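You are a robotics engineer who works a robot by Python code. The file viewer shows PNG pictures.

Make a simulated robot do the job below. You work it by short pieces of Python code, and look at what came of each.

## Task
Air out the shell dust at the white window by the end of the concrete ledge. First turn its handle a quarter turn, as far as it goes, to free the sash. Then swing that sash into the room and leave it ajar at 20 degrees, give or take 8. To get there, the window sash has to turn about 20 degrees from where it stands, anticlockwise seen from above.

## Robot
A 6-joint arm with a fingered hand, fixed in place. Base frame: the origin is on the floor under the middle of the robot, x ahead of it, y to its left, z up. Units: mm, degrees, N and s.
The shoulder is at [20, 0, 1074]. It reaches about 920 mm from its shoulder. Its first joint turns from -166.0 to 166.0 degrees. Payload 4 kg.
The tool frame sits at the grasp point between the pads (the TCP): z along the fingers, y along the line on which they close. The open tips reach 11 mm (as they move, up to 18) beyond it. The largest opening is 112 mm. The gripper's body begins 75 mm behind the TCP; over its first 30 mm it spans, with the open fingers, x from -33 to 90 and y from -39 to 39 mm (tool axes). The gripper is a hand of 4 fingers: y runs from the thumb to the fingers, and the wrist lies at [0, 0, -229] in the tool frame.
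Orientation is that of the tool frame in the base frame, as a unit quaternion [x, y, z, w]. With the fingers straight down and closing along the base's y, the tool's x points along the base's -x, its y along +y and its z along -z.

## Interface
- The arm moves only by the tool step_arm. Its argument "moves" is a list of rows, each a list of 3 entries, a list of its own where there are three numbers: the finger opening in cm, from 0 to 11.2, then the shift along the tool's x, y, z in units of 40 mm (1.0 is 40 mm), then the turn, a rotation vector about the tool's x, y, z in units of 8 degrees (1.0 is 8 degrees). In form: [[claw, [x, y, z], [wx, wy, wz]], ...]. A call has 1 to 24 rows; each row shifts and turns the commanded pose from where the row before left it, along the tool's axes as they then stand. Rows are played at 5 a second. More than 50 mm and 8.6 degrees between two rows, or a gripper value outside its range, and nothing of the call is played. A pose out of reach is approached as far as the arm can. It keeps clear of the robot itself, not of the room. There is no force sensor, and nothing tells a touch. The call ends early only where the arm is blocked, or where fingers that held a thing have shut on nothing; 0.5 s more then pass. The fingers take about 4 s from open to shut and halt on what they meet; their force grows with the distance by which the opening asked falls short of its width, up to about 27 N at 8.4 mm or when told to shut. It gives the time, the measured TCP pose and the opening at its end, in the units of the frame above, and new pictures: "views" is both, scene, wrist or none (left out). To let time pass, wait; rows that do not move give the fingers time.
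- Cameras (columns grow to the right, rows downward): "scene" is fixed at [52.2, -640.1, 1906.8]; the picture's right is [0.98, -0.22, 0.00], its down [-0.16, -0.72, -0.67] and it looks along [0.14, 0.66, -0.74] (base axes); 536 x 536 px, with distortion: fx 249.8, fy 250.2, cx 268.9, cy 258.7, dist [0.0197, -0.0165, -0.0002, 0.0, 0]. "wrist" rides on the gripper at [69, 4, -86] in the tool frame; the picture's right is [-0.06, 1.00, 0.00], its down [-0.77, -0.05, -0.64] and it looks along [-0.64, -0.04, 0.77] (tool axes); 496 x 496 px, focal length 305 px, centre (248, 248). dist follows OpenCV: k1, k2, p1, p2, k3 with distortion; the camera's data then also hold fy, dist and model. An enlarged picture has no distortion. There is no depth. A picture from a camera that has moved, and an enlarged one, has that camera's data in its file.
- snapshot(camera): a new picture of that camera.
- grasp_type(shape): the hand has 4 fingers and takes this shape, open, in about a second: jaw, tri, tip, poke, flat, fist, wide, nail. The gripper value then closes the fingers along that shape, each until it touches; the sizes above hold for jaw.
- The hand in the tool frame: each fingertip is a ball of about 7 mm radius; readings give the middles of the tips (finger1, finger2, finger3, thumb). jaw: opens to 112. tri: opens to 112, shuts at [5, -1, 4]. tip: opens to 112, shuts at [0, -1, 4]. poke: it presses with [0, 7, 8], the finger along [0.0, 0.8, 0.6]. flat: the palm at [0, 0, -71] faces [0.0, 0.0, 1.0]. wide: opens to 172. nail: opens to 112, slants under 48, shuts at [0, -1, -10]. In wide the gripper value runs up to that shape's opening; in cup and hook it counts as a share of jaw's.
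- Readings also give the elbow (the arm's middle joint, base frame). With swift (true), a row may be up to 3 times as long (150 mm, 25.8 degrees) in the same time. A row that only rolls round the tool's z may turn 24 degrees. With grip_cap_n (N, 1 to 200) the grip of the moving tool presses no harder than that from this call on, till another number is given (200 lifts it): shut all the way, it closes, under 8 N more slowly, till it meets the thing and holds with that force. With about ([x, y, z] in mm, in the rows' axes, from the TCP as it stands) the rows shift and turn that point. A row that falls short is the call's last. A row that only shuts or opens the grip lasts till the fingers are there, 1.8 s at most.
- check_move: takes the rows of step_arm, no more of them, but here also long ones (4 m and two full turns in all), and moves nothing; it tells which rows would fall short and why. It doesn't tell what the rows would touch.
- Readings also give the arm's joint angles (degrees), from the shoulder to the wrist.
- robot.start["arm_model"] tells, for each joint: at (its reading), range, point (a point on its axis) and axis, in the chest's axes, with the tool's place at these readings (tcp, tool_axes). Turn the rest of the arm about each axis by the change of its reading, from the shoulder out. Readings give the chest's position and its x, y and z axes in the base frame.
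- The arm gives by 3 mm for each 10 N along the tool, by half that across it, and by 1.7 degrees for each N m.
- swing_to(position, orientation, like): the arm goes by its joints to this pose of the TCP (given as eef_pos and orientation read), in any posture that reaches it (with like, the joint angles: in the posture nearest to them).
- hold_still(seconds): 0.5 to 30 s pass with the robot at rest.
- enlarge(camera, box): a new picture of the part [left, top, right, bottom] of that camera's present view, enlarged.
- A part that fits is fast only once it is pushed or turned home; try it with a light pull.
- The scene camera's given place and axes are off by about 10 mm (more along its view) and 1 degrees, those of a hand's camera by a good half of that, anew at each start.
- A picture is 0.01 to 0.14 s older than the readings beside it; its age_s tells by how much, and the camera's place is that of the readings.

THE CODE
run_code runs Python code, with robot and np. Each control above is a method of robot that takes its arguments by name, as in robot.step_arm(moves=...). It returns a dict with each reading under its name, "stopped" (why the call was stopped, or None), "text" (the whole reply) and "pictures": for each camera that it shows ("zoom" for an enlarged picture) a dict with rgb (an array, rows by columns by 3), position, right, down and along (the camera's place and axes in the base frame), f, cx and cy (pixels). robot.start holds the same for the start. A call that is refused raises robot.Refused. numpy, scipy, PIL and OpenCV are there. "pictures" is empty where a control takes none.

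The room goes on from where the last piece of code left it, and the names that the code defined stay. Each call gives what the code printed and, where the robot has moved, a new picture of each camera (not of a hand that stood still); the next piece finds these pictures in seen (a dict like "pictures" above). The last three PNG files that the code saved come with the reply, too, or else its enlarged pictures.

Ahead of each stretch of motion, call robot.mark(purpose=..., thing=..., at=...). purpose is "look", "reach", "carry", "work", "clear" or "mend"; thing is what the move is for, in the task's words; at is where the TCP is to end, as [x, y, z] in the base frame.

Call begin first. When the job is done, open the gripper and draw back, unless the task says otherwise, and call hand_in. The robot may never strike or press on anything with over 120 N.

Request:
begin()

```text
The code runs in /workdir/runs/start0.
time_s: 0.0
eef_pos: [287.6, 50.0, 1290.6]
orientation: [0.0, 1.0, 0.0, -0.001]
grip_width: 112.1
shape: jaw
fingertips: [[19.3, 61.4, 4.2], [1.2, 61.9, 5.4], [-19.1, 62.2, 5.4], [-0.5, -64.1, 2.9]]
joint angles: [-10.2, -9.3, 0.0, 95.8, -0.4, 93.5, -79.4]
elbow: [-7.4, -5.1, 1464.5]
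chest position: [0.0, 0.5, 1074.6]
chest axes: [[1.0, 0.0, 0.0], [0.0, 1.0, 0.0], [0.0, 0.0, 1.0]]
at 0 s; pictures: scene, wrist
```

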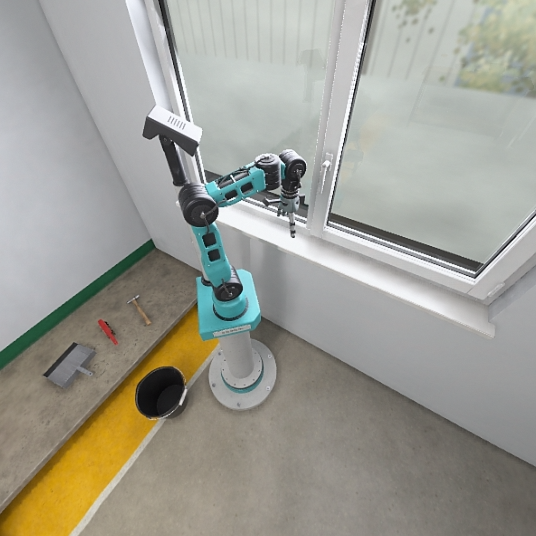

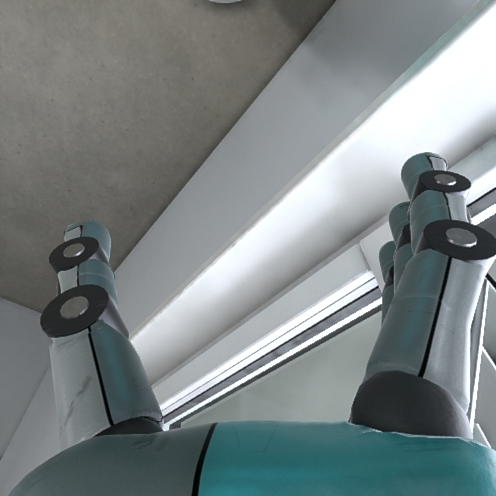

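```python
import json
s=robot.start
for k,v in s.items():
    if k not in('pictures',): print(k, v)
for c,p in s['pictures'].items():
    print(c,{k:v for k,v in p.items() if k!='rgb'})
from PIL import Image
r1=robot.enlarge(camera='scene',box=[285,125,375,215])
r2=robot.enlarge(camera='scene',box=[270,60,536,326])
r3=robot.enlarge(camera='scene',box=[120,0,400,280])
for i,r in enumerate((r1,r2,r3)):
    p=r['pictures']['zoom']
    print({k:v for k,v in p.items() if k!='rgb'},p['rgb'].shape)
    Image.fromarray(p['rgb']).save(f'z{i}.png')
```

```text
stopped None
text time_s: 0.0
eef_pos: [287.6, 50.0, 1290.6]
orientation: [0.0, 1.0, 0.0, -0.001]
grip_width: 112.1
shape: jaw
fingertips: [[19.3, 61.4, 4.2], [1.2, 61.9, 5.4], [-19.1, 62.2, 5.4], [-0.5, -64.1, 2.9]]
joint angles: [-10.2, -9.3, 0.0, 95.8, -0.4, 93.5, -79.4]
elbow: [-7.4, -5.1, 1464.5]
chest position: [0.0, 0.5, 1074.6]
chest axes: [[1.0, 0.0, 0.0], [0.0, 1.0, 0.0], [0.0, 0.0, 1.0]]
time_s 0.0
eef_pos [287.6, 50.0, 1290.6]
orientation [0.0, 1.0, 0.0, -0.001]
grip_width 112.1
shape jaw
fingertips [[19.3, 61.4, 4.2], [1.2, 61.9, 5.4], [-19.1, 62.2, 5.4], [-0.5, -64.1, 2.9]]
joint angles [-10.2, -9.3, 0.0, 95.8, -0.4, 93.5, -79.4]
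elbow [-7.4, -5.1, 1464.5]
chest position [0.0, 0.5, 1074.6]
chest axes [[1.0, 0.0, 0.0], [0.0, 1.0, 0.0], [0.0, 0.0, 1.0]]
arm_model {'at': [-10.17, -9.3, 0.0, 95.8, -0.44, 93.49, -79.38], 'range': [[-164.0, 164.0], [-84.0, 118.0], [0.0, 0.0], [2.0, 147.0], [-84.0, 84.0], [-115.0, 115.0], [-172.0, 172.0]], 'point': [[20.0, 0.0, -164.7], [20.0, 0.0, 0.0], [1.5, -3.3, 115.0], [-5.6, -4.6, 389.4], [212.2, 34.5, 440.2], [288.3, 48.8, 445.0], [288.3, 48.7, 375.0]], 'axis': [[0.0, 0.0, -1.0], [-0.1766, 0.9843, 0.0], [0.0, 0.0, 0.0], [-0.1766, 0.9843, 0.0], [0.0599, 0.0108, -0.9981], [-0.1842, 0.9829, -0.0005], [0.0001, -0.0005, -1.0]], 'slides': [False, False, False, False, False, False, False], 'tcp': [288.4, 48.7, 216.2], 'tool_axes': [[-1.0, 0.0, -0.0001], [0.0, 1.0, -0.0005], [0.0001, -0.0005, -1.0]]}
scene {'position': array([  52.2, -640.1, 1906.8]), 'right': array([ 0.9765, -0.2156,  0.    ]), 'down': array([-0.1595, -0.7226, -0.6726]), 'along': array([ 0.145 ,  0.6568, -0.74  ]), 'f': 249.8, 'cx': 268.9, 'cy': 258.7, 'fy': 250.2, 'dist': array([ 0.0197, -0.0165, -0.0002,  0.    ,  0.    ]), 'model': 'radial', 'age_s': 0.026}
wrist {'position': array([ 218.5,   53.1, 1376. ]), 'right': array([ 0.0637,  0.998 , -0.0015]), 'down': array([ 0.7649, -0.0478,  0.6424]), 'along': array([ 0.641 , -0.0421, -0.7664]), 'f': 305.0, 'cx': 248.0, 'cy': 248.0, 'age_s': 0.042}
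{'position': array([  52.2, -640.1, 1906.8]), 'right': array([ 0.9765, -0.2156,  0.    ]), 'down': array([-0.1595, -0.7226, -0.6726]), 'along': array([ 0.145 ,  0.6568, -0.74  ]), 'f': 1491.9, 'cx': -95.8, 'cy': 794.5, 'age_s': 0.026} (536, 536, 3)
{'position': array([  52.2, -640.1, 1906.8]), 'right': array([ 0.9765, -0.2156,  0.    ]), 'down': array([-0.1595, -0.7226, -0.6726]), 'along': array([ 0.145 ,  0.6568, -0.74  ]), 'f': 493.5, 'cx': -2.3, 'cy': 401.2, 'age_s': 0.026} (536, 536, 3)
{'position': array([  52.2, -640.1, 1906.8]), 'right': array([ 0.9765, -0.2156,  0.    ]), 'down': array([-0.1595, -0.7226, -0.6726]), 'along': array([ 0.145 ,  0.6568, -0.74  ]), 'f': 476.1, 'cx': 285.2, 'cy': 495.1, 'age_s': 0.026} (536, 536, 3)
at 0 s; pictures: z0.png, z1.png, z2.png
```

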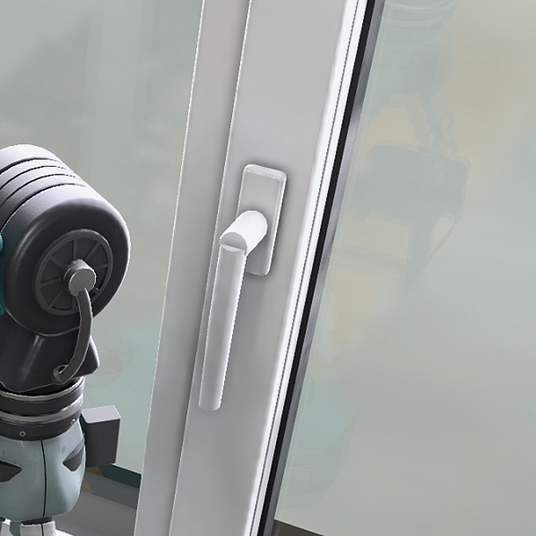

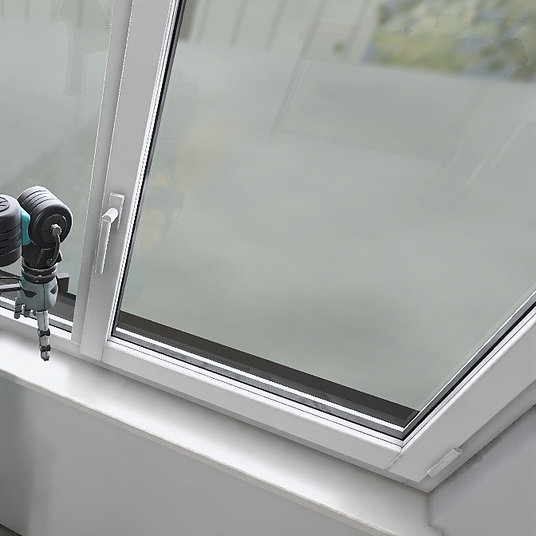

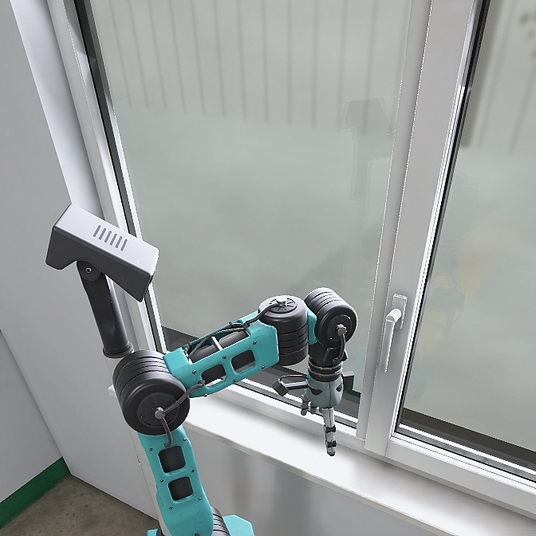

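```python
import cv2
from scipy.spatial.transform import Rotation as Rot
np.set_printoptions(precision=2,suppress=True)
def ray(p,u,v):
    if 'dist' in p and p['dist'] is not None:
        K=np.array([[p['f'],0,p['cx']],[0,p.get('fy',p['f']),p['cy']],[0,0,1]])
        x,y=cv2.undistortPoints(np.array([[[u,v]]],float),K,np.array(p['dist'],float))[0,0]
    else:
        x=(u-p['cx'])/p['f'];y=(v-p['cy'])/p['f']
    d=np.array(p['along'])+x*np.array(p['right'])+y*np.array(p['down'])
    return np.array(p['position'],float),d/np.linalg.norm(d)
def hit(p,u,v,n,c):
    o,d=ray(p,u,v);n=np.array(n,float)
    return o+d*(c-o@n)/(d@n)
def proj(p,X):
    d=np.array(X,float)-p['position']
    z=d@p['along']
    return np.array([p['cx']+p['f']*(d@p['right'])/z,p['cy']+p['f']*(d@p['down'])/z])
def tri(rs):
    A=np.zeros((3,3));b=np.zeros(3)
    for o,d in rs:
        M=np.eye(3)-np.outer(d,d);A+=M;b+=M@o
    X=np.linalg.solve(A,b)
    return X,[np.linalg.norm(np.cross(X-o,d)) for o,d in rs]
def zoom(cam,box,name,scale=1):
    p=robot.enlarge(camera=cam,box=box)['pictures']['zoom']
    im=Image.fromarray(p['rgb'])
    if scale!=1: im=im.resize((im.width*scale,im.height*scale),Image.BICUBIC)
    im.save(name);return p
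Z0,Z1,Z2=[r['pictures']['zoom'] for r in (r1,r2,r3)]
W1=zoom('wrist',[296,140,496,340],'w1.png')
Z3=zoom('scene',[265,180,355,270],'z3.png')
Z4=zoom('scene',[440,245,536,341],'z4.png')
S=s['pictures']['scene'];W0=s['pictures']['wrist']
for uv in [(263,317),(535,467),(400,391),(156,247)]:
    print(uv,hit(S,*uv,[0,0,1],0))
for uv in [(335,0),(115,270),(225,135)]:
    print(uv,hit(W0,*uv,[0,0,1],0))
```

```text
(263, 317) [232.6  409.79   0.  ]
(535, 467) [1611.16 -922.4     0.  ]
(400, 391) [1047.2  -353.75    0.  ]
(156, 247) [-721.18 1478.95   -0.  ]
(335, 0) [258.23 353.5    0.  ]
(115, 270) [1496.93 -866.41    0.  ]
(225, 135) [701.89 -83.43   0.  ]
at 0 s; pictures: w1.png, z3.png, z4.png
```

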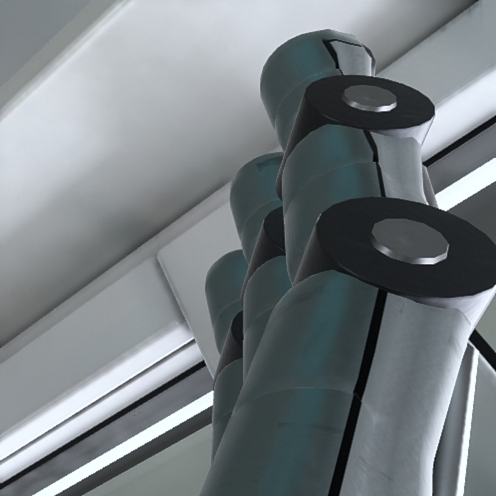

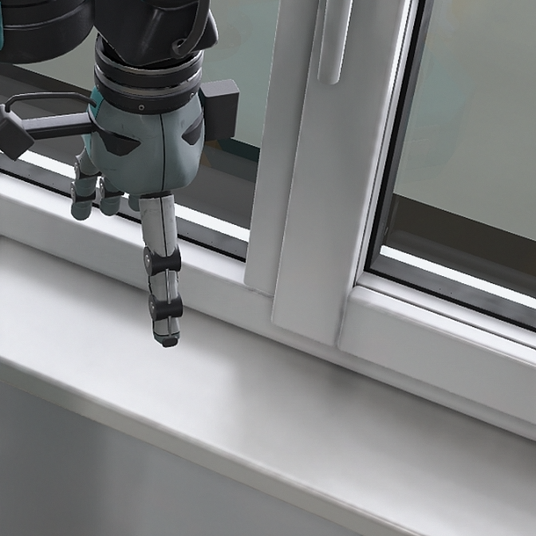

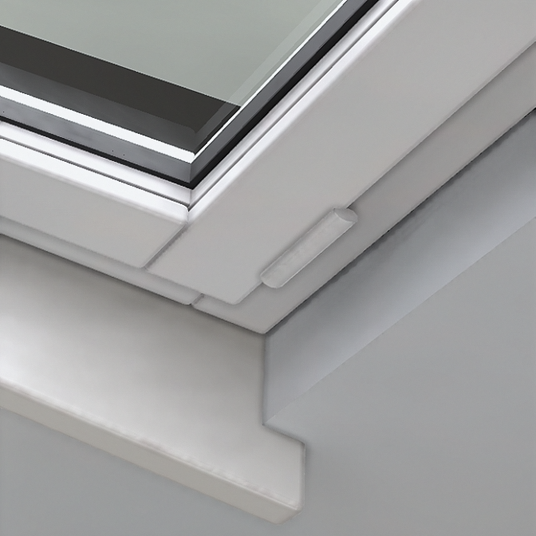

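```python
A,e=tri([ray(W1,157,255),ray(Z3,338,348)]);print(A,e)
B,e=tri([ray(W1,194,338),ray(Z3,355,287)]);print(B,e)
th=np.radians(45.7)
n=np.array([np.cos(th),np.sin(th),0]);u=np.array([n[1],-n[0],0])
def wc(X): return np.array([X@u,X@n,X[2]])
print(wc(A),wc(B))
c=A@n
for nm,p,uv,off in [('sash BL',Z3,(272,322),0),('sash BR',Z4,(234,304),0),('jBR',Z4,(146,270),0),('hinge bot',Z4,(272,277),8),('hinge top',Z4,(345,216),8),
  ('plate TL',Z0,(244,169),10),('plate TR',Z0,(286,178),10),('plate BR',Z0,(266,276),10),('neck base',Z0,(252,225),10),('neck end',Z0,(233,243),55),('tip',Z0,(210,405),50),('edge top',Z0,(249,0),0),('edge bot',Z0,(171,530),0)]:
    print(nm,wc(hit(p,*uv,n,c-off)))
print(proj(Z3,np.array([287.6+.5,50-64.1,1290.6-2.9])),proj(Z3,np.array([287.6-19.3,50+61.4,1290.6-4.2])))
Z5=zoom('scene',[305,145,350,200],'z5.png',2)
```

```text
[ 502.95  194.29 1045.61] [np.float64(6.43245849429077), np.float64(6.4324584942909055)]
[ 510.05  199.09 1105.57] [np.float64(7.236568567539372), np.float64(7.236568567539594)]
[ 224.26  490.32 1045.61] [ 225.99  498.72 1105.57]
sash BL [ 166.35  490.32 1054.38]
sash BR [ 913.9   490.32 1061.68]
jBR [ 857.72  490.32 1061.41]
hinge bot [ 913.12  482.32 1105.59]
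hinge top [ 914.26  482.32 1177.28]
plate TL [ 177.29  480.32 1474.25]
plate TR [ 205.33  480.32 1475.42]
plate BR [ 204.64  480.32 1409.26]
neck base [ 189.01  480.32 1440.26]
neck end [ 193.7   435.32 1449.09]
tip [ 195.47  440.32 1330.11]
edge top [ 159.21  490.32 1568.09]
edge bot [ 164.91  490.32 1178.34]
[180.51 346.92] [ 97.29 225.48]
at 0 s; pictures: z5.png
```

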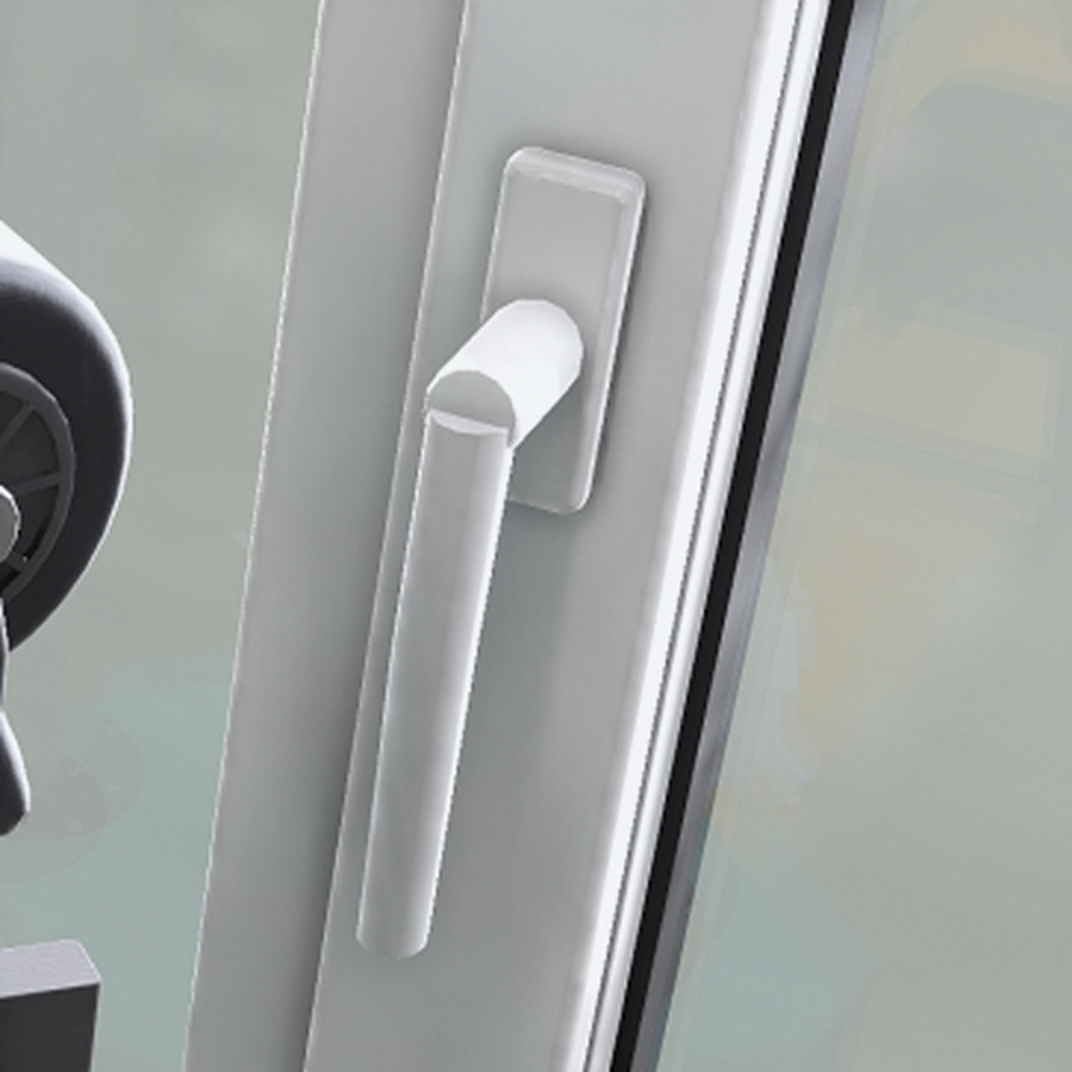

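```python
from scipy.optimize import least_squares
am=s['arm_model'];chest=np.array(s['chest position'])
q0=np.array(am['at']);rng=np.array(am['range'])
def fk(q,full=False):
    R=np.eye(3);t=np.zeros(3);pts=[]
    for i in range(7):
        a=np.array(am['axis'][i]);p=np.array(am['point'][i])
        pts.append(R@p+t+chest)
        if np.linalg.norm(a)<.5: continue
        Ri=Rot.from_rotvec(a/np.linalg.norm(a)*np.radians(q[i]-q0[i])).as_matrix()
        t=R@(p-Ri@p)+t;R=R@Ri
    P=R@np.array(am['tcp'])+t+chest;T=R@np.array(am['tool_axes']).T
    return (P,T,pts) if full else (P,T)
idx=[0,1,3,4,5,6]
def ik(P,T,qi):
    def f(x):
        q=np.zeros(7);q[idx]=x;p,t=fk(q)
        return np.r_[p-P,300*Rot.from_matrix(t@T.T).as_rotvec()]
    r=least_squares(f,np.clip(np.array(qi)[idx],rng[idx,0]+.1,rng[idx,1]-.1),bounds=(rng[idx,0],rng[idx,1]))
    q=np.zeros(7);q[idx]=r.x;return q,np.linalg.norm(r.fun)
Zv=np.array([0,0,1.])
def bw(a,b,z): return a*u+b*n+z*Zv
def rot(ax,deg): return Rot.from_rotvec(np.array(ax,float)*np.radians(deg)).as_matrix()
piv=bw(197,440,1440);hinge=bw(914,482,0)
for sg in (1,-1):
    T=np.c_[sg*Zv,np.cross(n,sg*Zv),n];G=piv-70*Zv
    q=np.array([0,0,0,90,0,0,sg*90.])
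    print('cam',sg)
    for d in (160,120,80,40,0):
        q,e=ik(G-d*n,T,q);print('app',d,q,round(e,1))
    for a in (30,60,90):
        R=rot(n,-a);P2=piv+R@(G-piv);T2=R@T
        q,e=ik(P2,T2,q);print('turn',a,q,round(e,1))
    for a in (5,10,15,20):
        R=rot(Zv,a);P3=hinge+R@(P2-hinge);T3=R@T2
        q,e=ik(P3,T3,q);print('swing',a,P3,q,round(e,1),fk(q,True)[2][3])
    for d in (50,100):
        q,e=ik(P3-d*T3[:,2],T3,q);print('back',d,q,round(e,1))
```

```text
cam 1
app 160 [ 43.75 -13.89   0.   132.85 -84.    -0.27  61.06] 50.0
app 120 [ 39.82 -10.92   0.   132.04 -84.    -2.33  59.04] 18.1
app 80 [ 32.33  -8.14   0.   130.14 -79.8   -6.31  58.57] 0.0
app 40 [ 21.29  -6.26   0.   126.67 -69.88 -11.41  61.62] 0.0
app 0 [ 11.81  -3.54   0.   122.6  -60.9  -15.12  64.89] 0.0
turn 30 [ 15.98   0.22   0.   116.73 -64.34 -12.42  35.89] 0.0
turn 60 [ 18.39   2.26   0.   108.6  -65.58  -8.95  11.09] 0.0
turn 90 [ 19.12   2.55   0.   100.39 -65.38  -5.47 -11.75] 0.0
swing 5 [ 463.5    83.91 1440.  ] [ 31.65   4.41   0.    99.27 -82.56  -1.8  -13.56] 0.0 [  77.06  -34.67 1459.07]
swing 10 [ 432.63   36.52 1440.  ] [ 35.59   2.89   0.    99.81 -84.     0.28 -12.73] 51.8 [  66.19  -32.56 1460.71]
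swing 15 [ 406.    -13.38 1440.  ] [ 38.62   2.35   0.    99.68 -84.     1.91 -12.39] 108.7 [  61.55  -32.7  1461.23]
swing 20 [ 383.82  -65.42 1440.  ] [ 41.72   3.17   0.    98.54 -84.     3.49 -12.61] 164.4 [  63.8   -38.55 1460.43]
back 50 [ 46.41   3.48   0.    98.33 -84.     4.5  -13.16] 196.4
back 100 [ 51.19   4.51   0.    97.44 -84.     5.56 -13.86] 227.1
cam -1
app 160 [  43.75  -13.85    0.    132.87  -84.     -0.27 -118.99] 50.0
app 120 [  39.82  -10.89    0.    132.05  -84.     -2.33 -121.  ] 18.1
app 80 [  32.34   -8.11    0.    130.15  -79.81   -6.31 -121.48] 0.0
app 40 [  21.31   -6.23    0.    126.68  -69.9   -11.42 -118.42] 0.0
app 0 [  11.84   -3.51    0.    122.61  -60.93  -15.13 -115.16] 0.0
turn 30 [  16.01    0.25    0.    116.71  -64.37  -12.41 -144.13] 0.0
turn 60 [  18.41    2.29    0.    108.55  -65.6    -8.94 -168.9 ] 0.0
turn 90 [  19.8     5.47    0.     82.95  -67.49    6.4  -172.  ] 60.9
swing 5 [ 463.5    83.91 1440.  ] [  31.34    7.8     0.     79.69  -84.      6.04 -172.  ] 58.1 [  96.54  -46.11 1454.44]
swing 10 [ 432.63   36.52 1440.  ] [  34.6     5.07    0.     83.02  -84.      6.03 -172.  ] 80.1 [  78.82  -40.08 1458.27]
swing 15 [ 406.    -13.38 1440.  ] [  37.64    4.2     0.     84.27  -84.      5.93 -172.  ] 126.1 [  71.94  -39.56 1459.32]
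swing 20 [ 383.82  -65.42 1440.  ] [  40.68    4.94    0.     83.75  -84.      5.69 -172.  ] 177.3 [  73.54  -45.53 1458.43]
back 50 [  45.32    5.21    0.     83.63  -84.      5.56 -172.  ] 208.0
back 100 [  50.04    6.36    0.     82.55  -84.      5.29 -172.  ] 237.8
at 0 s; pictures: none, as the robot has not moved
```

```python
def graspT(al,be):
    # al: pitch down about closing axis, be: yaw about the lever (anticlockwise from above +)
    T=np.c_[Zv,np.cross(n,Zv),n]
    return rot(Zv,be)@T@rot([0,1,0],-al)
def marg(q): return np.min(np.minimum(q[idx]-rng[idx,0],rng[idx,1]-q[idx]))
def ikm(P,T,q):
    best=ik(P,T,q)
    return best
def evalp(al,be,r=65,verb=False):
    T=graspT(al,be);G=piv-r*Zv
    q=np.array([10,0,0,90,-40,20,70.]);out=[]
    path=[('pre',G-70*T[:,2],T),('g',G,T)]
    for a in (45,90):
        R=rot(n,-a);P2=piv+R@(G-piv);T2=R@T;path.append((f't{a}',P2,T2))
    for a in (10,20):
        R=rot(Zv,a);P3=hinge+R@(P2-hinge);T3=R@T2;path.append((f's{a}',P3,T3))
    path.append(('back',P3-50*T3[:,2],T3))
    for nm,P,Tt in path:
        q,e=ik(P,Tt,q);out.append(round(marg(q)) if e<1 else -round(e))
        if verb: print(nm,P,Tt[:,2],q,round(e,1))
    return out
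print(graspT(30,0))
for al in (0,15,30,45,60):
    for be in (-45,-30,-15,0,15,30,45,60):
        print(al,be,evalp(al,be))
```

```text
[[ 0.35  0.72  0.6 ]
 [ 0.36 -0.7   0.62]
 [ 0.87  0.   -0.5 ]]
0 -45 [9, 25, -1, 3, -62, -138, -166]
0 -30 [12, 20, 16, -13, -95, -190, -223]
0 -15 [13, 20, 23, 11, -69, -178, -210]
0 0 [7, 23, 19, 19, -52, -165, -198]
0 15 [-31, 4, 10, 21, -45, -154, -187]
0 30 [-84, -42, -12, 15, -50, -146, -180]
0 45 [-140, -101, -65, -23, -65, -139, -174]
0 60 [-198, -162, -120, -69, -88, -135, -170]
15 -45 [17, 34, 19, 17, 1, -80, -105]
15 -30 [28, 31, 20, 23, -43, -134, -168]
15 -15 [28, 31, 26, 28, -16, -122, -157]
15 0 [15, 31, 37, 37, 1, -110, -146]
15 15 [-12, 10, 27, 49, 4, -100, -135]
15 30 [-67, -24, 9, 51, 3, -91, -127]
15 45 [-124, -83, -39, 49, -11, -84, -120]
15 60 [-182, -143, -93, 26, 15, -12, -36]
30 -45 [19, 37, 23, -3, 1, -26, -48]
30 -30 [46, 45, 29, 22, 6, -78, -113]
30 -15 [46, 45, 34, 26, 17, -69, -106]
30 0 [17, 35, 42, 34, 22, -58, -97]
30 15 [-13, 12, 50, 45, 27, -48, -87]
30 30 [-65, -22, 27, 58, 32, -38, -77]
30 45 [-118, -76, -23, -27, 42, -30, -66]
30 60 [-171, -129, -71, 11, -11, -24, -57]
45 -45 [5, 34, 19, 0, 9, -29, -37]
45 -30 [52, 60, 34, 24, 13, -23, -59]
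45 -15 [46, 60, 45, 31, 18, -18, -57]
45 0 [1, 31, 51, 37, 26, -11, -52]
45 15 [-36, 2, 60, 46, 34, -2, -44]
45 30 [-77, -35, 54, 40, 43, 4, -33]
45 45 [-120, -77, -11, -38, -81, 11, -19]
45 60 [-163, -119, 13, -8, 35, 26, -4]
60 -45 [-47, -11, 10, -6, 13, 8, -8]
60 -30 [24, -4, -84, -241, -232, -231, -259]
60 -15 [23, -4, 27, 15, 21, 17, -15]
60 0 [-49, -13, -54, -170, -176, 18, -14]
60 15 [-71, -32, -35, -135, -150, 22, -10]
60 30 [-99, -57, -11, -104, -127, 29, -2]
60 45 [-128, -85, 16, -83, -107, 41, 9]
60 60 [-159, -114, 12, -81, -87, 44, 46]
at 0 s; pictures: none, as the robot has not moved
```

```python
import time
# analytic IK on the idealised chain (checked against fk)
_,_,pts0=fk(np.zeros(7),True)
print([p for p in pts0],fk(np.zeros(7)))
sh=pts0[1];L1=pts0[3]-sh;L2=pts0[4]-pts0[3];L3=pts0[5]-pts0[4]
print(L1,L2,L3)
t=time.time();ik(piv,graspT(20,0),np.array([10,0,0,90,-40,20,70.]));print(time.time()-t)
```

```text
[array([ 20. ,   0.5, 909.9]), array([  20. ,    0.5, 1074.6]), array([  20.04,    0.52, 1191.13]), array([  57.26,    0.49, 1463.08]), array([  20.06,    0.52, 1687.06]), array([  20.  ,    0.56, 1764.64]), array([  20.03,    0.5 , 1834.64])] (array([  19.98,    0.42, 1993.44]), array([[ 0., -1.,  0.],
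       [ 1.,  0.,  0.],
       [-0.,  0.,  1.]]))
[ 37.26  -0.01 388.48] [-37.2    0.02 223.97] [-0.06  0.04 77.58]
0.012033462524414062
at 0 s; pictures: none, as the robot has not moved
```

```python
l1=np.hypot(L1[0],L1[2]);a1=np.arctan2(L1[0],L1[2]);l2=np.hypot(L2[0],L2[2]);a2=np.arctan2(L2[0],L2[2]);l3=77.58;l4=228.8
from scipy.optimize import brentq
def wrap(a): return (a+180)%360-180
seeds=[np.array([a,b,0,c,d,e,f],float) for a,b,c,d,e,f in [(10,0,90,-40,20,70),(20,0,60,-60,60,0),(0,0,60,40,100,0),(0,0,60,-40,100,0),(-30,-20,100,20,40,90)]]
def ikb(P,T,q=None):
    best=None
    for sd in ([q] if q is not None else [])+seeds:
        qq,e=ik(P,T,sd)
        if best is None or e<best[1]: best=(qq,e)
        if e<.5: break
    return best
def stage(al,be,turn,sw,r=65,back=0):
    T=graspT(al,be);G=piv-r*Zv
    R=rot(n,-turn);P=piv+R@(G-piv);T=R@T
    R=rot(Zv,sw);P=hinge+R@(P-hinge);T=R@T
    return P-back*T[:,2],T
def sc(P,T):
    q,e=ikb(P,T);return round(marg(q)) if e<1 else -round(e)
bes=(-15,0,15,30,45,55,65,75,90)
for nm,tu,sw in (('t90',90,0),('s10',90,10),('s20',90,20)):
    print(nm,bes)
    for al in (0,10,20,30,40,50):
        print(al,[sc(*stage(al,be,tu,sw,75)) for be in bes])
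```

```text
t90 (-15, 0, 15, 30, 45, 55, 65, 75, 90)
0 [10, 18, 20, 14, 1, -4, -21, -42, -81]
10 [27, 34, 37, 36, -2, 18, 3, -25, -67]
20 [28, 37, 48, 62, 55, 39, 17, -14, -59]
30 [27, 35, 46, 58, 60, 0, 10, -12, -60]
40 [29, 36, 46, 53, 36, 12, 0, -26, -71]
50 [33, 39, 39, 34, 22, 8, -17, -43, -80]
s10 (-15, 0, 15, 30, 45, 55, 65, 75, 90)
0 [-69, -52, -45, -51, -49, -29, -22, -29, -54]
10 [-33, -15, -7, -13, -17, 4, 7, 2, -29]
20 [1, 7, 10, 11, 5, -5, 23, 17, -10]
30 [17, 22, 27, 32, 41, 51, 40, 20, 1]
40 [19, 27, 37, 46, 56, 60, 31, -9, -4]
50 [19, 26, 34, 42, 51, 41, 24, 6, -27]
s20 (-15, 0, 15, 30, 45, 55, 65, 75, 90)
0 [-19, -7, -153, -144, -111, -79, -55, -42, -44]
10 [-17, 1, -115, -107, -80, -45, -19, -6, -10]
20 [-5, 2, -54, -70, -55, -15, 5, 12, 10]
30 [3, -2, -44, -35, -28, -24, -22, 17, 21]
40 [1, -21, -12, -2, 4, 9, 20, 46, -4]
50 [1, 4, 7, 13, 22, 34, 54, 57, 23]
at 0 s; pictures: none, as the robot has not moved
```

```python
def evalq(al,be,r=85,verb=False,swm=20):
    q=np.array([0,0,0,70,-40,50,70.]);out=[]
    P,T=stage(al,be,0,0,r)
    path=[('pre',P-80*n,T),('pre',P-40*n,T),('g',P,T)]+[(f't{a}',*stage(al,be,a,0,r)) for a in (15,30,45,60,75,90)]+[(f's{a}',*stage(al,be,90,a,r)) for a in (5,10,15,swm)]
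    for nm,P,Tt in path:
        q,e=ikb(P,Tt,q);out.append(round(marg(q)) if e<1 else -round(e))
        if verb: print(nm,P,Tt[:,2],q,round(e,1))
    return out
for al,be in ((48,0),(45,8)):
    print(al,be);evalq(al,be,verb=True)
for al in (40,44,48,52):
    for be in (-10,0,10,20):
        print(al,be,evalq(al,be))
```

```text
48 0
pre [ 392.42  120.06 1355.  ] [ 0.47  0.48 -0.74] [ 13.03  -5.08   0.    89.94 -63.96  50.47  96.91] 0.0
pre [ 420.36  148.69 1355.  ] [ 0.47  0.48 -0.74] [  4.95  -1.75   0.    86.62 -55.45  51.08  96.31] 0.0
g [ 448.29  177.32 1355.  ] [ 0.47  0.48 -0.74] [ -1.57   2.34   0.    82.07 -48.94  51.84  96.3 ] 0.0
t15 [ 464.04  161.95 1357.9 ] [ 0.6   0.34 -0.72] [-10.08  -2.19   0.    88.17 -21.11  49.64  70.26] 0.0
t30 [ 478.71  147.63 1366.39] [ 0.73  0.22 -0.64] [-19.08  -4.47   0.    92.26   2.51  42.26  49.09] 0.0
t45 [ 491.31  135.34 1379.9 ] [ 0.84  0.11 -0.53] [-26.18  -5.44   0.    95.83  18.55  31.33  33.94] 0.0
t60 [ 500.98  125.91 1397.5 ] [ 0.93  0.03 -0.37] [-31.12  -5.85   0.    99.68  28.63  18.45  23.11] 0.0
t75 [ 507.06  119.97 1418.  ] [ 0.98 -0.02 -0.19] [-34.18  -5.88   0.   103.83  34.86   4.58  14.8 ] 0.0
t90 [ 509.13  117.95 1440.  ] [ 1.   -0.04 -0.  ] [-35.53  -5.53   0.   107.97  38.5   -9.8    7.72] 0.0
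s5 [ 475.11   74.41 1440.  ] [ 1.    0.05 -0.  ] [-21.93 -15.06   0.   115.94  19.56 -10.28   3.63] 0.0
s10 [ 445.02   28.06 1440.  ] [ 0.99  0.13 -0.  ] [  6.41 -20.92   0.   120.08 -14.28  -8.89  -2.25] 0.0
s15 [ 419.08  -20.72 1440.  ] [ 0.98  0.22 -0.  ] [ 41.63 -19.11   0.   119.95 -54.81  -6.3   -8.84] 0.0
s20 [ 397.49  -71.59 1440.  ] [ 0.95  0.3  -0.  ] [ 62.63 -11.27   0.   115.72 -80.63  -2.4  -14.25] 0.0
45 8
pre [ 392.42  120.06 1355.  ] [ 0.42  0.57 -0.71] [ 17.95  -1.72   0.    88.04 -75.23  46.05  95.03] 0.0
pre [ 420.36  148.69 1355.  ] [ 0.42  0.57 -0.71] [ 10.24   1.32   0.    84.7  -67.66  46.63  95.2 ] 0.0
g [ 448.29  177.32 1355.  ] [ 0.42  0.57 -0.71] [  3.78   5.14   0.    80.12 -61.73  47.4   95.9 ] 0.0
t15 [ 464.04  161.95 1357.9 ] [ 0.55  0.44 -0.71] [ -2.19   0.23   0.    85.75 -38.95  48.29  72.29] 0.0
t30 [ 478.71  147.63 1366.39] [ 0.68  0.31 -0.66] [-10.25  -3.27   0.    90.2  -15.2   44.38  49.76] 0.0
t45 [ 491.31  135.34 1379.9 ] [ 0.8   0.2  -0.57] [-18.2   -5.18   0.    93.64   4.16  36.25  31.45] 0.0
t60 [ 500.98  125.91 1397.5 ] [ 0.89  0.11 -0.44] [-24.57  -6.17   0.    96.99  17.56  25.24  17.66] 0.0
t75 [ 507.06  119.97 1418.  ] [ 0.96  0.04 -0.28] [-29.15  -6.7    0.   100.68  26.2   12.57   7.09] 0.0
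t90 [ 509.13  117.95 1440.  ] [ 1.    0.01 -0.1 ] [-32.04  -6.86   0.   104.63  31.46  -0.99  -1.6 ] 0.0
s5 [ 475.11   74.41 1440.  ] [ 0.99  0.09 -0.1 ] [-16.6  -15.58   0.   111.97  11.13  -0.63  -4.43] 0.0
s10 [ 445.02   28.06 1440.  ] [ 0.98  0.18 -0.1 ] [ 12.4  -20.09   0.   115.31 -22.7    0.82  -7.7 ] 0.0
s15 [ 419.08  -20.72 1440.  ] [ 0.96  0.26 -0.1 ] [ 44.22 -17.39   0.   114.15 -59.23   2.21 -11.51] 0.0
s20 [ 397.49  -71.59 1440.  ] [ 0.93  0.35 -0.1 ] [ 62.86  -9.52   0.   108.91 -82.45   4.48 -15.03] 0.0
40 -10 [38, 48, 52, 48, 44, 41, 37, 34, 32, 25, 23, 11, -23]
40 0 [21, 30, 37, 52, 49, 46, 43, 40, 37, 31, 28, 14, -17]
40 10 [7, 15, 21, 38, 55, 52, 49, 46, 43, 36, 35, 16, -10]
40 20 [-13, 1, 5, 20, 41, 60, 57, 53, 50, 43, 41, 20, -4]
44 -10 [39, 48, 56, 51, 47, 44, 40, 36, 33, 26, 22, 19, -10]
44 0 [21, 30, 37, 55, 52, 48, 45, 41, 38, 31, 27, 21, -4]
44 10 [6, 14, 19, 41, 58, 54, 51, 47, 43, 36, 33, 23, 1]
44 20 [-14, -3, 2, 21, 47, 61, 58, 54, 50, 42, 39, 27, 3]
48 -10 [38, 48, 55, 55, 51, 47, 43, 39, 35, 27, 22, 22, 1]
48 0 [20, 29, 35, 59, 55, 51, 47, 43, 39, 31, 27, 27, 3]
48 10 [5, 12, 17, 43, 60, 56, 53, 49, 44, 36, 32, 32, 6]
48 20 [-16, -7, -3, 21, 55, 63, 59, 51, 44, 42, 38, 36, 8]
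52 -10 [37, 47, 53, 59, 55, 49, 42, 37, 34, 28, 22, 21, 7]
52 0 [18, 26, 32, 60, 58, 55, 47, 41, 38, 32, 27, 26, 9]
52 10 [2, 7, 11, 46, 61, 59, 51, 43, 38, 37, 31, 31, 11]
52 20 [-20, -13, -11, 20, 54, 62, 53, 43, 37, 42, 37, 36, 14]
at 0 s; pictures: none, as the robot has not moved
```

```python
from scipy.spatial.transform import Slerp
def pose(r): return np.array(r['eef_pos'],float),Rot.from_quat(r['orientation']).as_matrix()
def rows_for(P0,T0,path):
    rows=[]
    for P,T,g in path:
        d=T0.T@(P-P0)/40;w=np.degrees(Rot.from_matrix(T0.T@T).as_rotvec())/8
        rows.append([round(float(g),2),[float(x) for x in d],[float(x) for x in w]]);P0,T0=P,T
    return rows
def ease(N,k=2):
    w=np.ones(N)
    for i in range(min(k,N//2)): w[i]=w[N-1-i]=(i+1)/(k+1)
    return np.cumsum(w)/w.sum()
def line(P0,T0,P1,T1,g0,g1,N,k=2):
    sl=Slerp([0,1],Rot.from_matrix([T0,T1]))
    return [(P0+(P1-P0)*t,sl(min(t,1)).as_matrix(),g0+(g1-g0)*t) for t in ease(N,k)]
def trace(path,q):
    for P,T,g in path:
        q,e=ik(P,T,q);pts=fk(q,True)[2]
        print(wc(P),q,round(e,1),'cam',wc(P+T@np.array([90,0,-75.])))
    return q
Pc,Tc=pose(s)
Tp=graspT(42,-8);G=piv-68*Zv
Pp=G-125*Tp[:,2]
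path=line(Pc,Tc,Pp,Tp,11.2,6.5,20)
trace(path,q0)
rows=rows_for(Pc,Tc,path)
print(max(np.linalg.norm(r[2]) for r in rows)*8)
print(robot.check_move(moves=rows)['text'])
```

```text
[ 171.16  238.71 1293.66] [-14.09  -8.59   0.    94.57  15.72  94.35 -89.14] 0.0 cam [ 105.57  178.05 1369.44]
[ 171.64  242.84 1299.77] [-17.16  -6.63   0.    91.41  33.9   96.25 -99.25] 0.0 cam [ 103.79  186.48 1376.87]
[ 172.37  249.02 1308.94] [ -17.61   -4.18    0.     87.06   46.94   99.44 -104.23] 0.0 cam [ 101.93  199.4  1388.31]
[ 173.11  255.21 1318.11] [ -16.68   -2.31    0.     83.32   54.11  102.62 -104.59] 0.0 cam [ 101.08  212.52 1400.05]
[ 173.84  261.4  1327.28] [ -15.44   -0.82    0.     80.02   59.25  105.66 -103.1 ] 0.0 cam [ 101.26  225.7  1412.03]
[ 174.57  267.58 1336.44] [ -14.19    0.4     0.     77.07   63.58  108.47 -100.68] 0.0 cam [ 102.48  238.81 1424.2 ]
[ 175.3   273.77 1345.61] [-13.05   1.4    0.    74.41  67.58 111.01 -97.7 ] 0.0 cam [ 104.75  251.71 1436.5 ]
[ 176.03  279.96 1354.78] [-12.09   2.21   0.    72.    71.49 113.25 -94.33] 0.0 cam [ 108.02  264.26 1448.87]
[ 176.76  286.14 1363.95] [-11.47   2.82   0.    69.83  75.53 115.   -90.64] 0.7 cam [ 112.25  276.33 1461.25]
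[ 177.49  292.33 1373.12] [-12.24   3.02   0.    67.91  80.3  115.   -86.21] 7.0 cam [ 117.36  287.82 1473.57]
[ 178.22  298.52 1382.29] [-12.93   3.28   0.    65.58  84.   115.   -80.67] 11.2 cam [ 123.28  298.61 1485.76]
[ 178.95  304.7  1391.46] [-13.36   3.68   0.    62.18  84.   115.   -71.61] 15.0 cam [ 129.89  308.61 1497.77]
[ 179.69  310.89 1400.63] [-13.64   4.21   0.    58.66  84.   115.   -62.66] 18.4 cam [ 137.07  317.74 1509.54]
[ 180.42  317.08 1409.8 ] [-13.78   4.86   0.    55.05  84.   115.   -53.85] 21.6 cam [ 144.71  325.96 1521.02]
[ 181.15  323.26 1418.97] [-13.76   5.62   0.    51.41  84.   115.   -45.23] 25.0 cam [ 152.67  333.21 1532.17]
[ 181.88  329.45 1428.13] [-14.67   6.28   0.    47.74  84.   113.67 -35.86] 29.1 cam [ 160.79  339.47 1542.94]
[ 182.61  335.64 1437.3 ] [-17.28   6.62   0.    44.29  84.   110.02 -25.24] 32.0 cam [ 168.93  344.76 1553.3 ]
[ 183.34  341.82 1446.47] [-20.47   6.82   0.    41.39  84.   105.4  -14.51] 33.1 cam [ 176.95  349.07 1563.23]
[ 183.83  345.95 1452.59] [-22.88   6.85   0.    39.86  84.   101.84  -7.37] 32.9 cam [ 182.15  351.43 1569.6 ]
[ 184.07  348.01 1455.64] [-24.15   6.84   0.    39.23  84.    99.94  -3.81] 32.4 cam [ 184.7   352.45 1572.71]
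8.091673337217468
would fall short: row 11, 13, 14, 15, 16, 17, 18, 19 (row 11: joint 5 at its end (1 is at the shoulder); short by 12.0 mm and 8.0 degrees; another posture of the arm reaches the last pose)
fingertips at the last pose, as now bent (base frame): [[426.0, 80.0, 1467.0], [416.0, 72.0, 1453.0], [406.0, 65.0, 1438.0], [338.0, 171.0, 1454.0]]
at 0 s; pictures: scene, wrist
```

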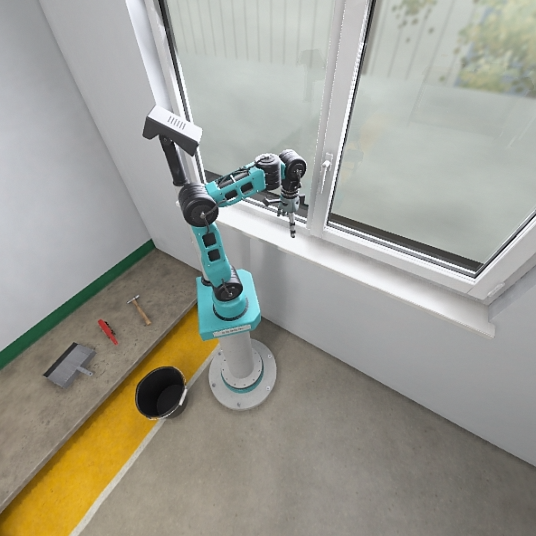

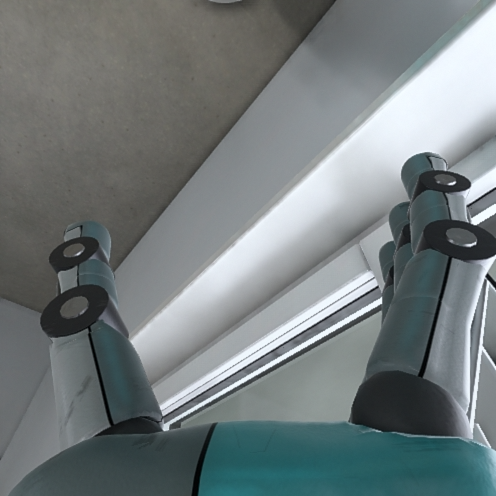

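```python
qp,e=ikb(Pp,Tp,np.array([10,0,0,70,-50,60,95.]));print(qp,e)
def jline(qa,qb,Pa,Ta,Pb,Tb,g0,g1,N,k=2):
    pa,ta=fk(qa);pb,tb=fk(qb);out=[]
    ra=Rot.from_matrix(Ta@ta.T).as_rotvec();rb=Rot.from_matrix(Tb@tb.T).as_rotvec()
    for t in ease(N,k):
        P,T=fk(qa+(qb-qa)*t)
        out.append((P+(Pa-pa)*(1-t)+(Pb-pb)*t,Rot.from_rotvec(ra*(1-t)+rb*t).as_matrix()@T,g0+(g1-g0)*t))
    return out
path=jline(q0,qp,Pc,Tc,Pp,Tp,11.2,6.5,21)
trace(path,q0)
rows=rows_for(Pc,Tc,path)
print(max(np.linalg.norm(r[2]) for r in rows)*8)
print(robot.check_move(moves=rows)['text'])
```

```text
[ 16.23  -2.37   0.    63.65 -84.    52.85 129.97] 0.3330604680695391
[ 174.26  240.39 1293.01] [-10.1   -9.21   0.    95.3   -1.04  92.86 -76.18] 0.0 cam [ 106.14  179.55 1366.38]
[ 180.68  247.85 1298.09] [ -9.22  -8.98   0.    94.18  -3.8   91.43 -68.96] 0.0 cam [ 105.51  191.25 1367.87]
[ 189.63  258.92 1306.29] [ -8.03  -8.64   0.    92.5   -7.44  89.3  -58.5 ] 0.0 cam [ 105.38  209.61 1371.06]
[ 197.68  269.73 1315.15] [-14.32  -8.16   0.    90.67  15.58  87.16 -67.31] 0.0 cam [ 106.21  228.61 1375.7 ]
[ 204.77  280.22 1324.58] [ -4.3   -7.79   0.    88.96 -19.6   85.02 -34.04] 0.0 cam [ 107.96  247.85 1382.07]
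[ 210.84  290.27 1334.5 ] [ -3.12  -7.45   0.    87.3  -23.22  82.88 -23.6 ] 0.0 cam [ 110.54  266.88 1390.34]
[ 215.84  299.81 1344.78] [ -1.78  -7.09   0.    85.6  -27.39  80.75 -12.76] 0.0 cam [ 113.85  285.23 1400.56]
[ 219.73  308.75 1355.33] [ -0.41  -6.72   0.    83.9  -31.68  78.61  -1.82] 0.0 cam [ 117.76  302.47 1412.66]
[ 222.49  317.02 1366.01] [  0.97  -6.35   0.    82.19 -36.03  76.47   9.16] 0.0 cam [ 122.15  318.2  1426.46]
[ 224.11  324.55 1376.69] [  2.36  -5.98   0.    80.49 -40.4   74.33  20.15] 0.0 cam [ 126.91  332.07 1441.67]
[ 224.58  331.28 1387.24] [  3.75  -5.61   0.    78.78 -44.79  72.19  31.16] 0.0 cam [ 131.98  343.81 1457.9 ]
[ 223.91  337.15 1397.52] [  5.14  -5.24   0.    77.07 -49.18  70.04  42.17] 0.0 cam [ 137.27  353.26 1474.71]
[ 222.15  342.1  1407.4 ] [  6.54  -4.86   0.    75.35 -53.58  67.9   53.18] 0.0 cam [ 142.76  360.33 1491.6 ]
[ 219.33  346.1  1416.75] [  7.93  -4.49   0.    73.64 -57.98  65.75  64.2 ] 0.0 cam [ 148.42  365.03 1508.06]
[ 215.51  349.1  1425.44] [  9.32  -4.11   0.    71.92 -62.37  63.61  75.22] 0.0 cam [ 154.25  367.47 1523.6 ]
[ 210.75  351.07 1433.38] [ 10.71  -3.73   0.    70.21 -66.77  61.46  86.24] 0.0 cam [ 160.22  367.81 1537.74]
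[ 205.13  351.97 1440.44] [ 12.1   -3.36   0.    68.49 -71.17  59.31  97.26] 0.0 cam [ 166.31  366.24 1550.05]
[ 198.75  351.78 1446.55] [ 13.5   -2.98   0.    66.77 -75.57  57.16 108.28] 0.0 cam [ 172.47  363.02 1560.17]
[ 191.69  350.47 1451.64] [ 14.89  -2.6    0.    65.05 -79.96  55.01 119.3 ] 0.0 cam [ 178.64  358.35 1567.79]
[ 186.67  348.96 1454.43] [ 15.81  -2.35   0.    63.9  -82.89  53.57 126.65] 0.0 cam [ 182.7   354.55 1571.38]
[ 184.07  348.01 1455.64] [ 16.23  -2.37   0.    63.65 -84.    52.85 129.97] 0.3 cam [ 184.7   352.45 1572.71]
8.716035459575219
every row is in reach
fingertips at the last pose, as now bent (base frame): [[426.0, 80.0, 1467.0], [416.0, 72.0, 1453.0], [406.0, 64.0, 1438.0], [338.0, 171.0, 1454.0]]
at 0 s; pictures: scene, wrist
```

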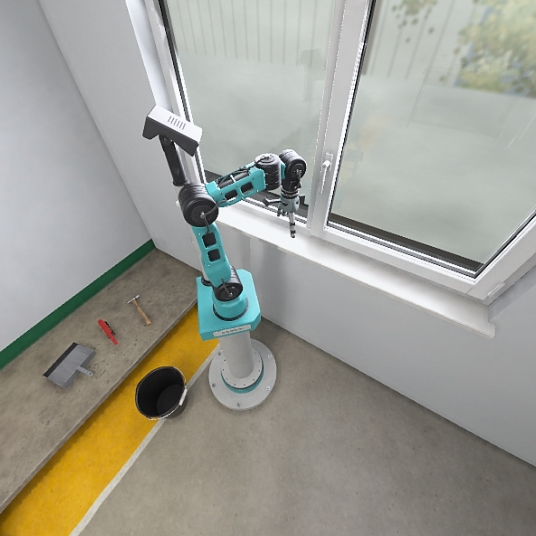

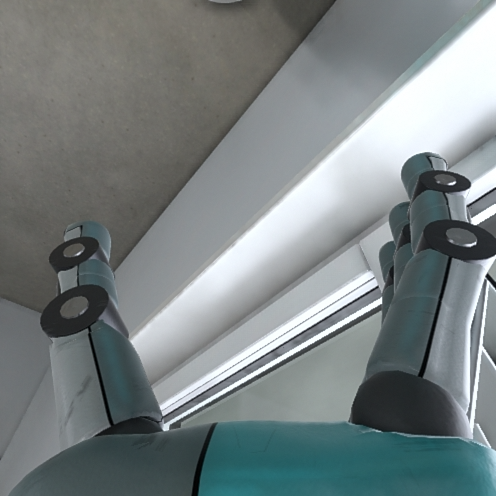

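```python
camp=Tc.T@(W0['position']-Pc);camR=Tc.T@np.c_[W0['right'],W0['down'],W0['along']]
def camat(P,T):
    R=T@camR;return dict(position=P+T@camp,right=R[:,0],down=R[:,1],along=R[:,2],f=305.,cx=248.,cy=248.)
for al in (32,38,42):
  for be in (-12,-20):
    for nn,z in ((350,1420),(350,1445),(365,1430)):
        T=graspT(al,be);P=bw(197+(440-nn)*np.tan(np.radians(be)),nn,z)
        q,e=ikb(P,T,qp);cm=camat(P,T)
        print(al,be,nn,z,q,round(e,1),proj(cm,piv),proj(cm,piv-115*Zv))
```

```text
32 -12 350 1420 [ 13.33 -17.21   0.    97.03 -52.54  38.59  99.52] 0.0 [241.2    3.82] [252.86 167.61]
32 -12 350 1445 [ 14.57 -15.25   0.    89.69 -57.59  41.44 105.48] 0.0 [245.25  60.72] [254.05 184.44]
32 -12 365 1430 [  9.09 -15.14   0.    93.5  -48.89  40.13 100.33] 0.0 [244.04  56.61] [254.13 192.32]
32 -20 350 1420 [ -8.27 -22.1    0.   101.19 -20.09  42.33  94.4 ] 0.0 [240.96  -2.9 ] [252.67 163.27]
32 -20 350 1445 [ -6.88 -20.67   0.    95.1  -23.43  46.53  97.23] 0.0 [245.01  54.66] [253.88 180.42]
32 -20 365 1430 [-10.69 -19.5    0.    97.56 -17.61  43.46  94.24] 0.0 [243.82  50.81] [253.97 188.67]
38 -12 350 1420 [ 10.69 -14.23   0.    90.4  -54.05  47.09 104.21] 0.0 [239.37 -19.38] [251.82 148.58]
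38 -12 350 1445 [ 12.3  -11.57   0.    81.81 -61.54  49.86 112.15] 0.0 [243.86  41.13] [253.02 164.8 ]
38 -12 365 1430 [  7.12 -11.94   0.    86.48 -51.44  48.8  105.35] 0.0 [242.74  40.64] [253.17 174.21]
38 -20 350 1420 [ -9.25 -19.19   0.    95.33 -20.83  51.14  96.21] 0.0 [239.04 -27.67] [251.61 143.88]
38 -20 350 1445 [ -7.27 -17.44   0.    88.72 -26.    55.38 100.29] 0.0 [243.56  33.99] [252.83 160.52]
38 -20 365 1430 [-11.26 -16.52   0.    91.46 -18.8   52.45  96.11] 0.0 [242.46  33.77] [253.   170.34]
42 -12 350 1420 [  9.18 -11.81   0.    85.51 -56.49  52.66 108.36] 0.0 [238.04 -35.62] [251.09 135.47]
42 -12 350 1445 [ 11.07  -8.33   0.    75.33 -66.8   55.3  118.9 ] 0.0 [242.86  27.54] [252.29 151.32]
42 -12 365 1430 [  6.1   -9.3    0.    81.13 -54.93  54.47 110.09] 0.0 [241.83  29.91] [252.5  161.85]
42 -20 350 1420 [ -9.61 -17.03   0.    91.27 -22.16  56.91  97.93] 0.0 [237.63 -45.18] [250.86 130.51]
42 -20 350 1445 [ -6.92 -14.93   0.    84.07 -29.71  61.14 103.75] 0.0 [242.51  19.56] [252.09 146.83]
42 -20 365 1430 [-11.36 -14.29   0.    87.18 -20.54  58.36  97.99] 0.0 [241.5   22.23] [252.32 157.8 ]
at 0 s; pictures: none, as the robot has not moved
```

```python
Tp=graspT(35,-12);Pp=bw(178,350,1440)
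qp,e=ikb(Pp,Tp,np.array([10,-10,0,85,-50,50,105.]));print(qp,e)
path=jline(q0,qp,Pc,Tc,Pp,Tp,11.2,6.5,22)
rows=rows_for(Pc,Tc,path)
mx=max(np.linalg.norm(r[2]) for r in rows)*8
ck=robot.check_move(moves=rows)['text'];print(mx,ck)
print(max((P+T@np.array(v))@n for P,T,g in path for v in ([90,39,-75],[90,-39,-75],[33,g*5+14,18],[0,-g*5-16,18],[-33,g*5+14,18])))
if mx<8.6 and ck.startswith('every'):
    robot.mark(purpose='reach',thing='window handle',at=[float(x) for x in Pp])
    r=robot.step_arm(moves=rows,views='both');print(r['text']);rA=r
```

```text
[ 13.12 -14.03   0.    87.6  -57.84  45.13 107.  ] 2.974365773104301e-12
8.201555377027828 every row is in reach
fingertips at the last pose, as now bent (base frame): [[419.0, 82.0, 1453.0], [410.0, 76.0, 1437.0], [401.0, 69.0, 1422.0], [339.0, 179.0, 1438.0]]
380.57176595140527
time_s: 4.9
eef_pos: [371.3, 124.1, 1440.1]
orientation: [0.849, 0.256, 0.442, -0.134]
grip_width: 64.8
shape: jaw
fingertips: [[19.2, 39.2, 5.2], [-0.2, 39.6, 5.5], [-19.5, 38.9, 4.7], [-0.2, -39.5, 3.4]]
joint angles: [13.7, -13.9, 0.0, 87.4, -58.5, 44.9, 107.3]
elbow: [-33.9, 15.4, 1459.4]
joints allow a turn about the tool's z of: [60.0, -280.0]
chest position: [0.0, 0.5, 1074.6]
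chest axes: [[1.0, 0.0, 0.0], [0.0, 1.0, 0.0], [0.0, 0.0, 1.0]]
at 5 s; pictures: scene, wrist
```

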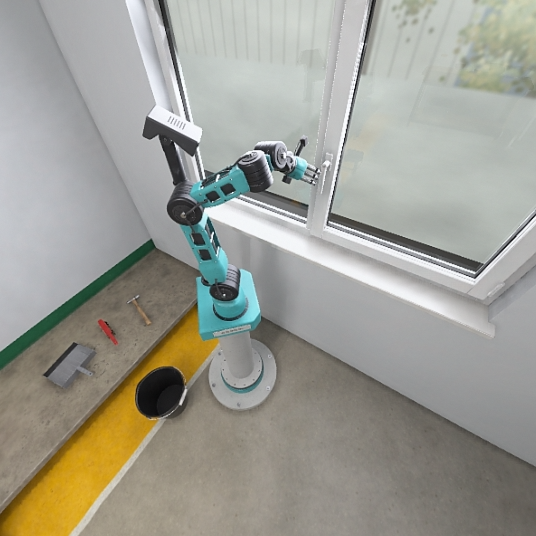

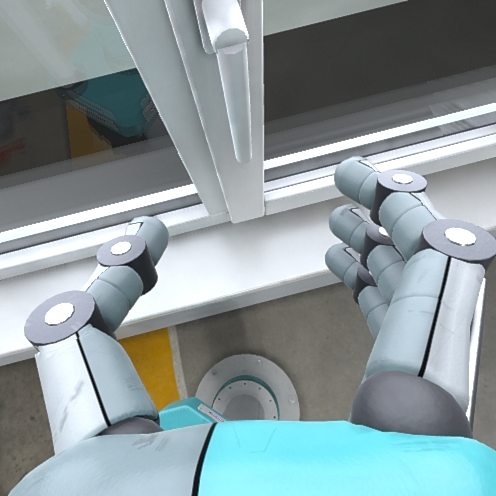

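```python
WA=rA['pictures']['wrist']
W2=zoom('wrist',[150,0,320,170],'w2.png',2)
W3=zoom('wrist',[180,130,300,250],'w3.png',2)
Z6=zoom('scene',[270,125,345,200],'z6.png',2)
PA,TA=pose(rA)
for t in rA['fingertips']:
    X=PA+TA@np.array(t);print(2*proj(Z6,X),proj(WA,X))
```

```text
[745.54 735.02] [361.3  188.79]
[710.36 811.96] [353.05 234.59]
[670.45 884.88] [344.45 273.07]
[454.97 695.17] [143.15 248.27]
at 5 s; pictures: w2.png, w3.png, z6.png
```

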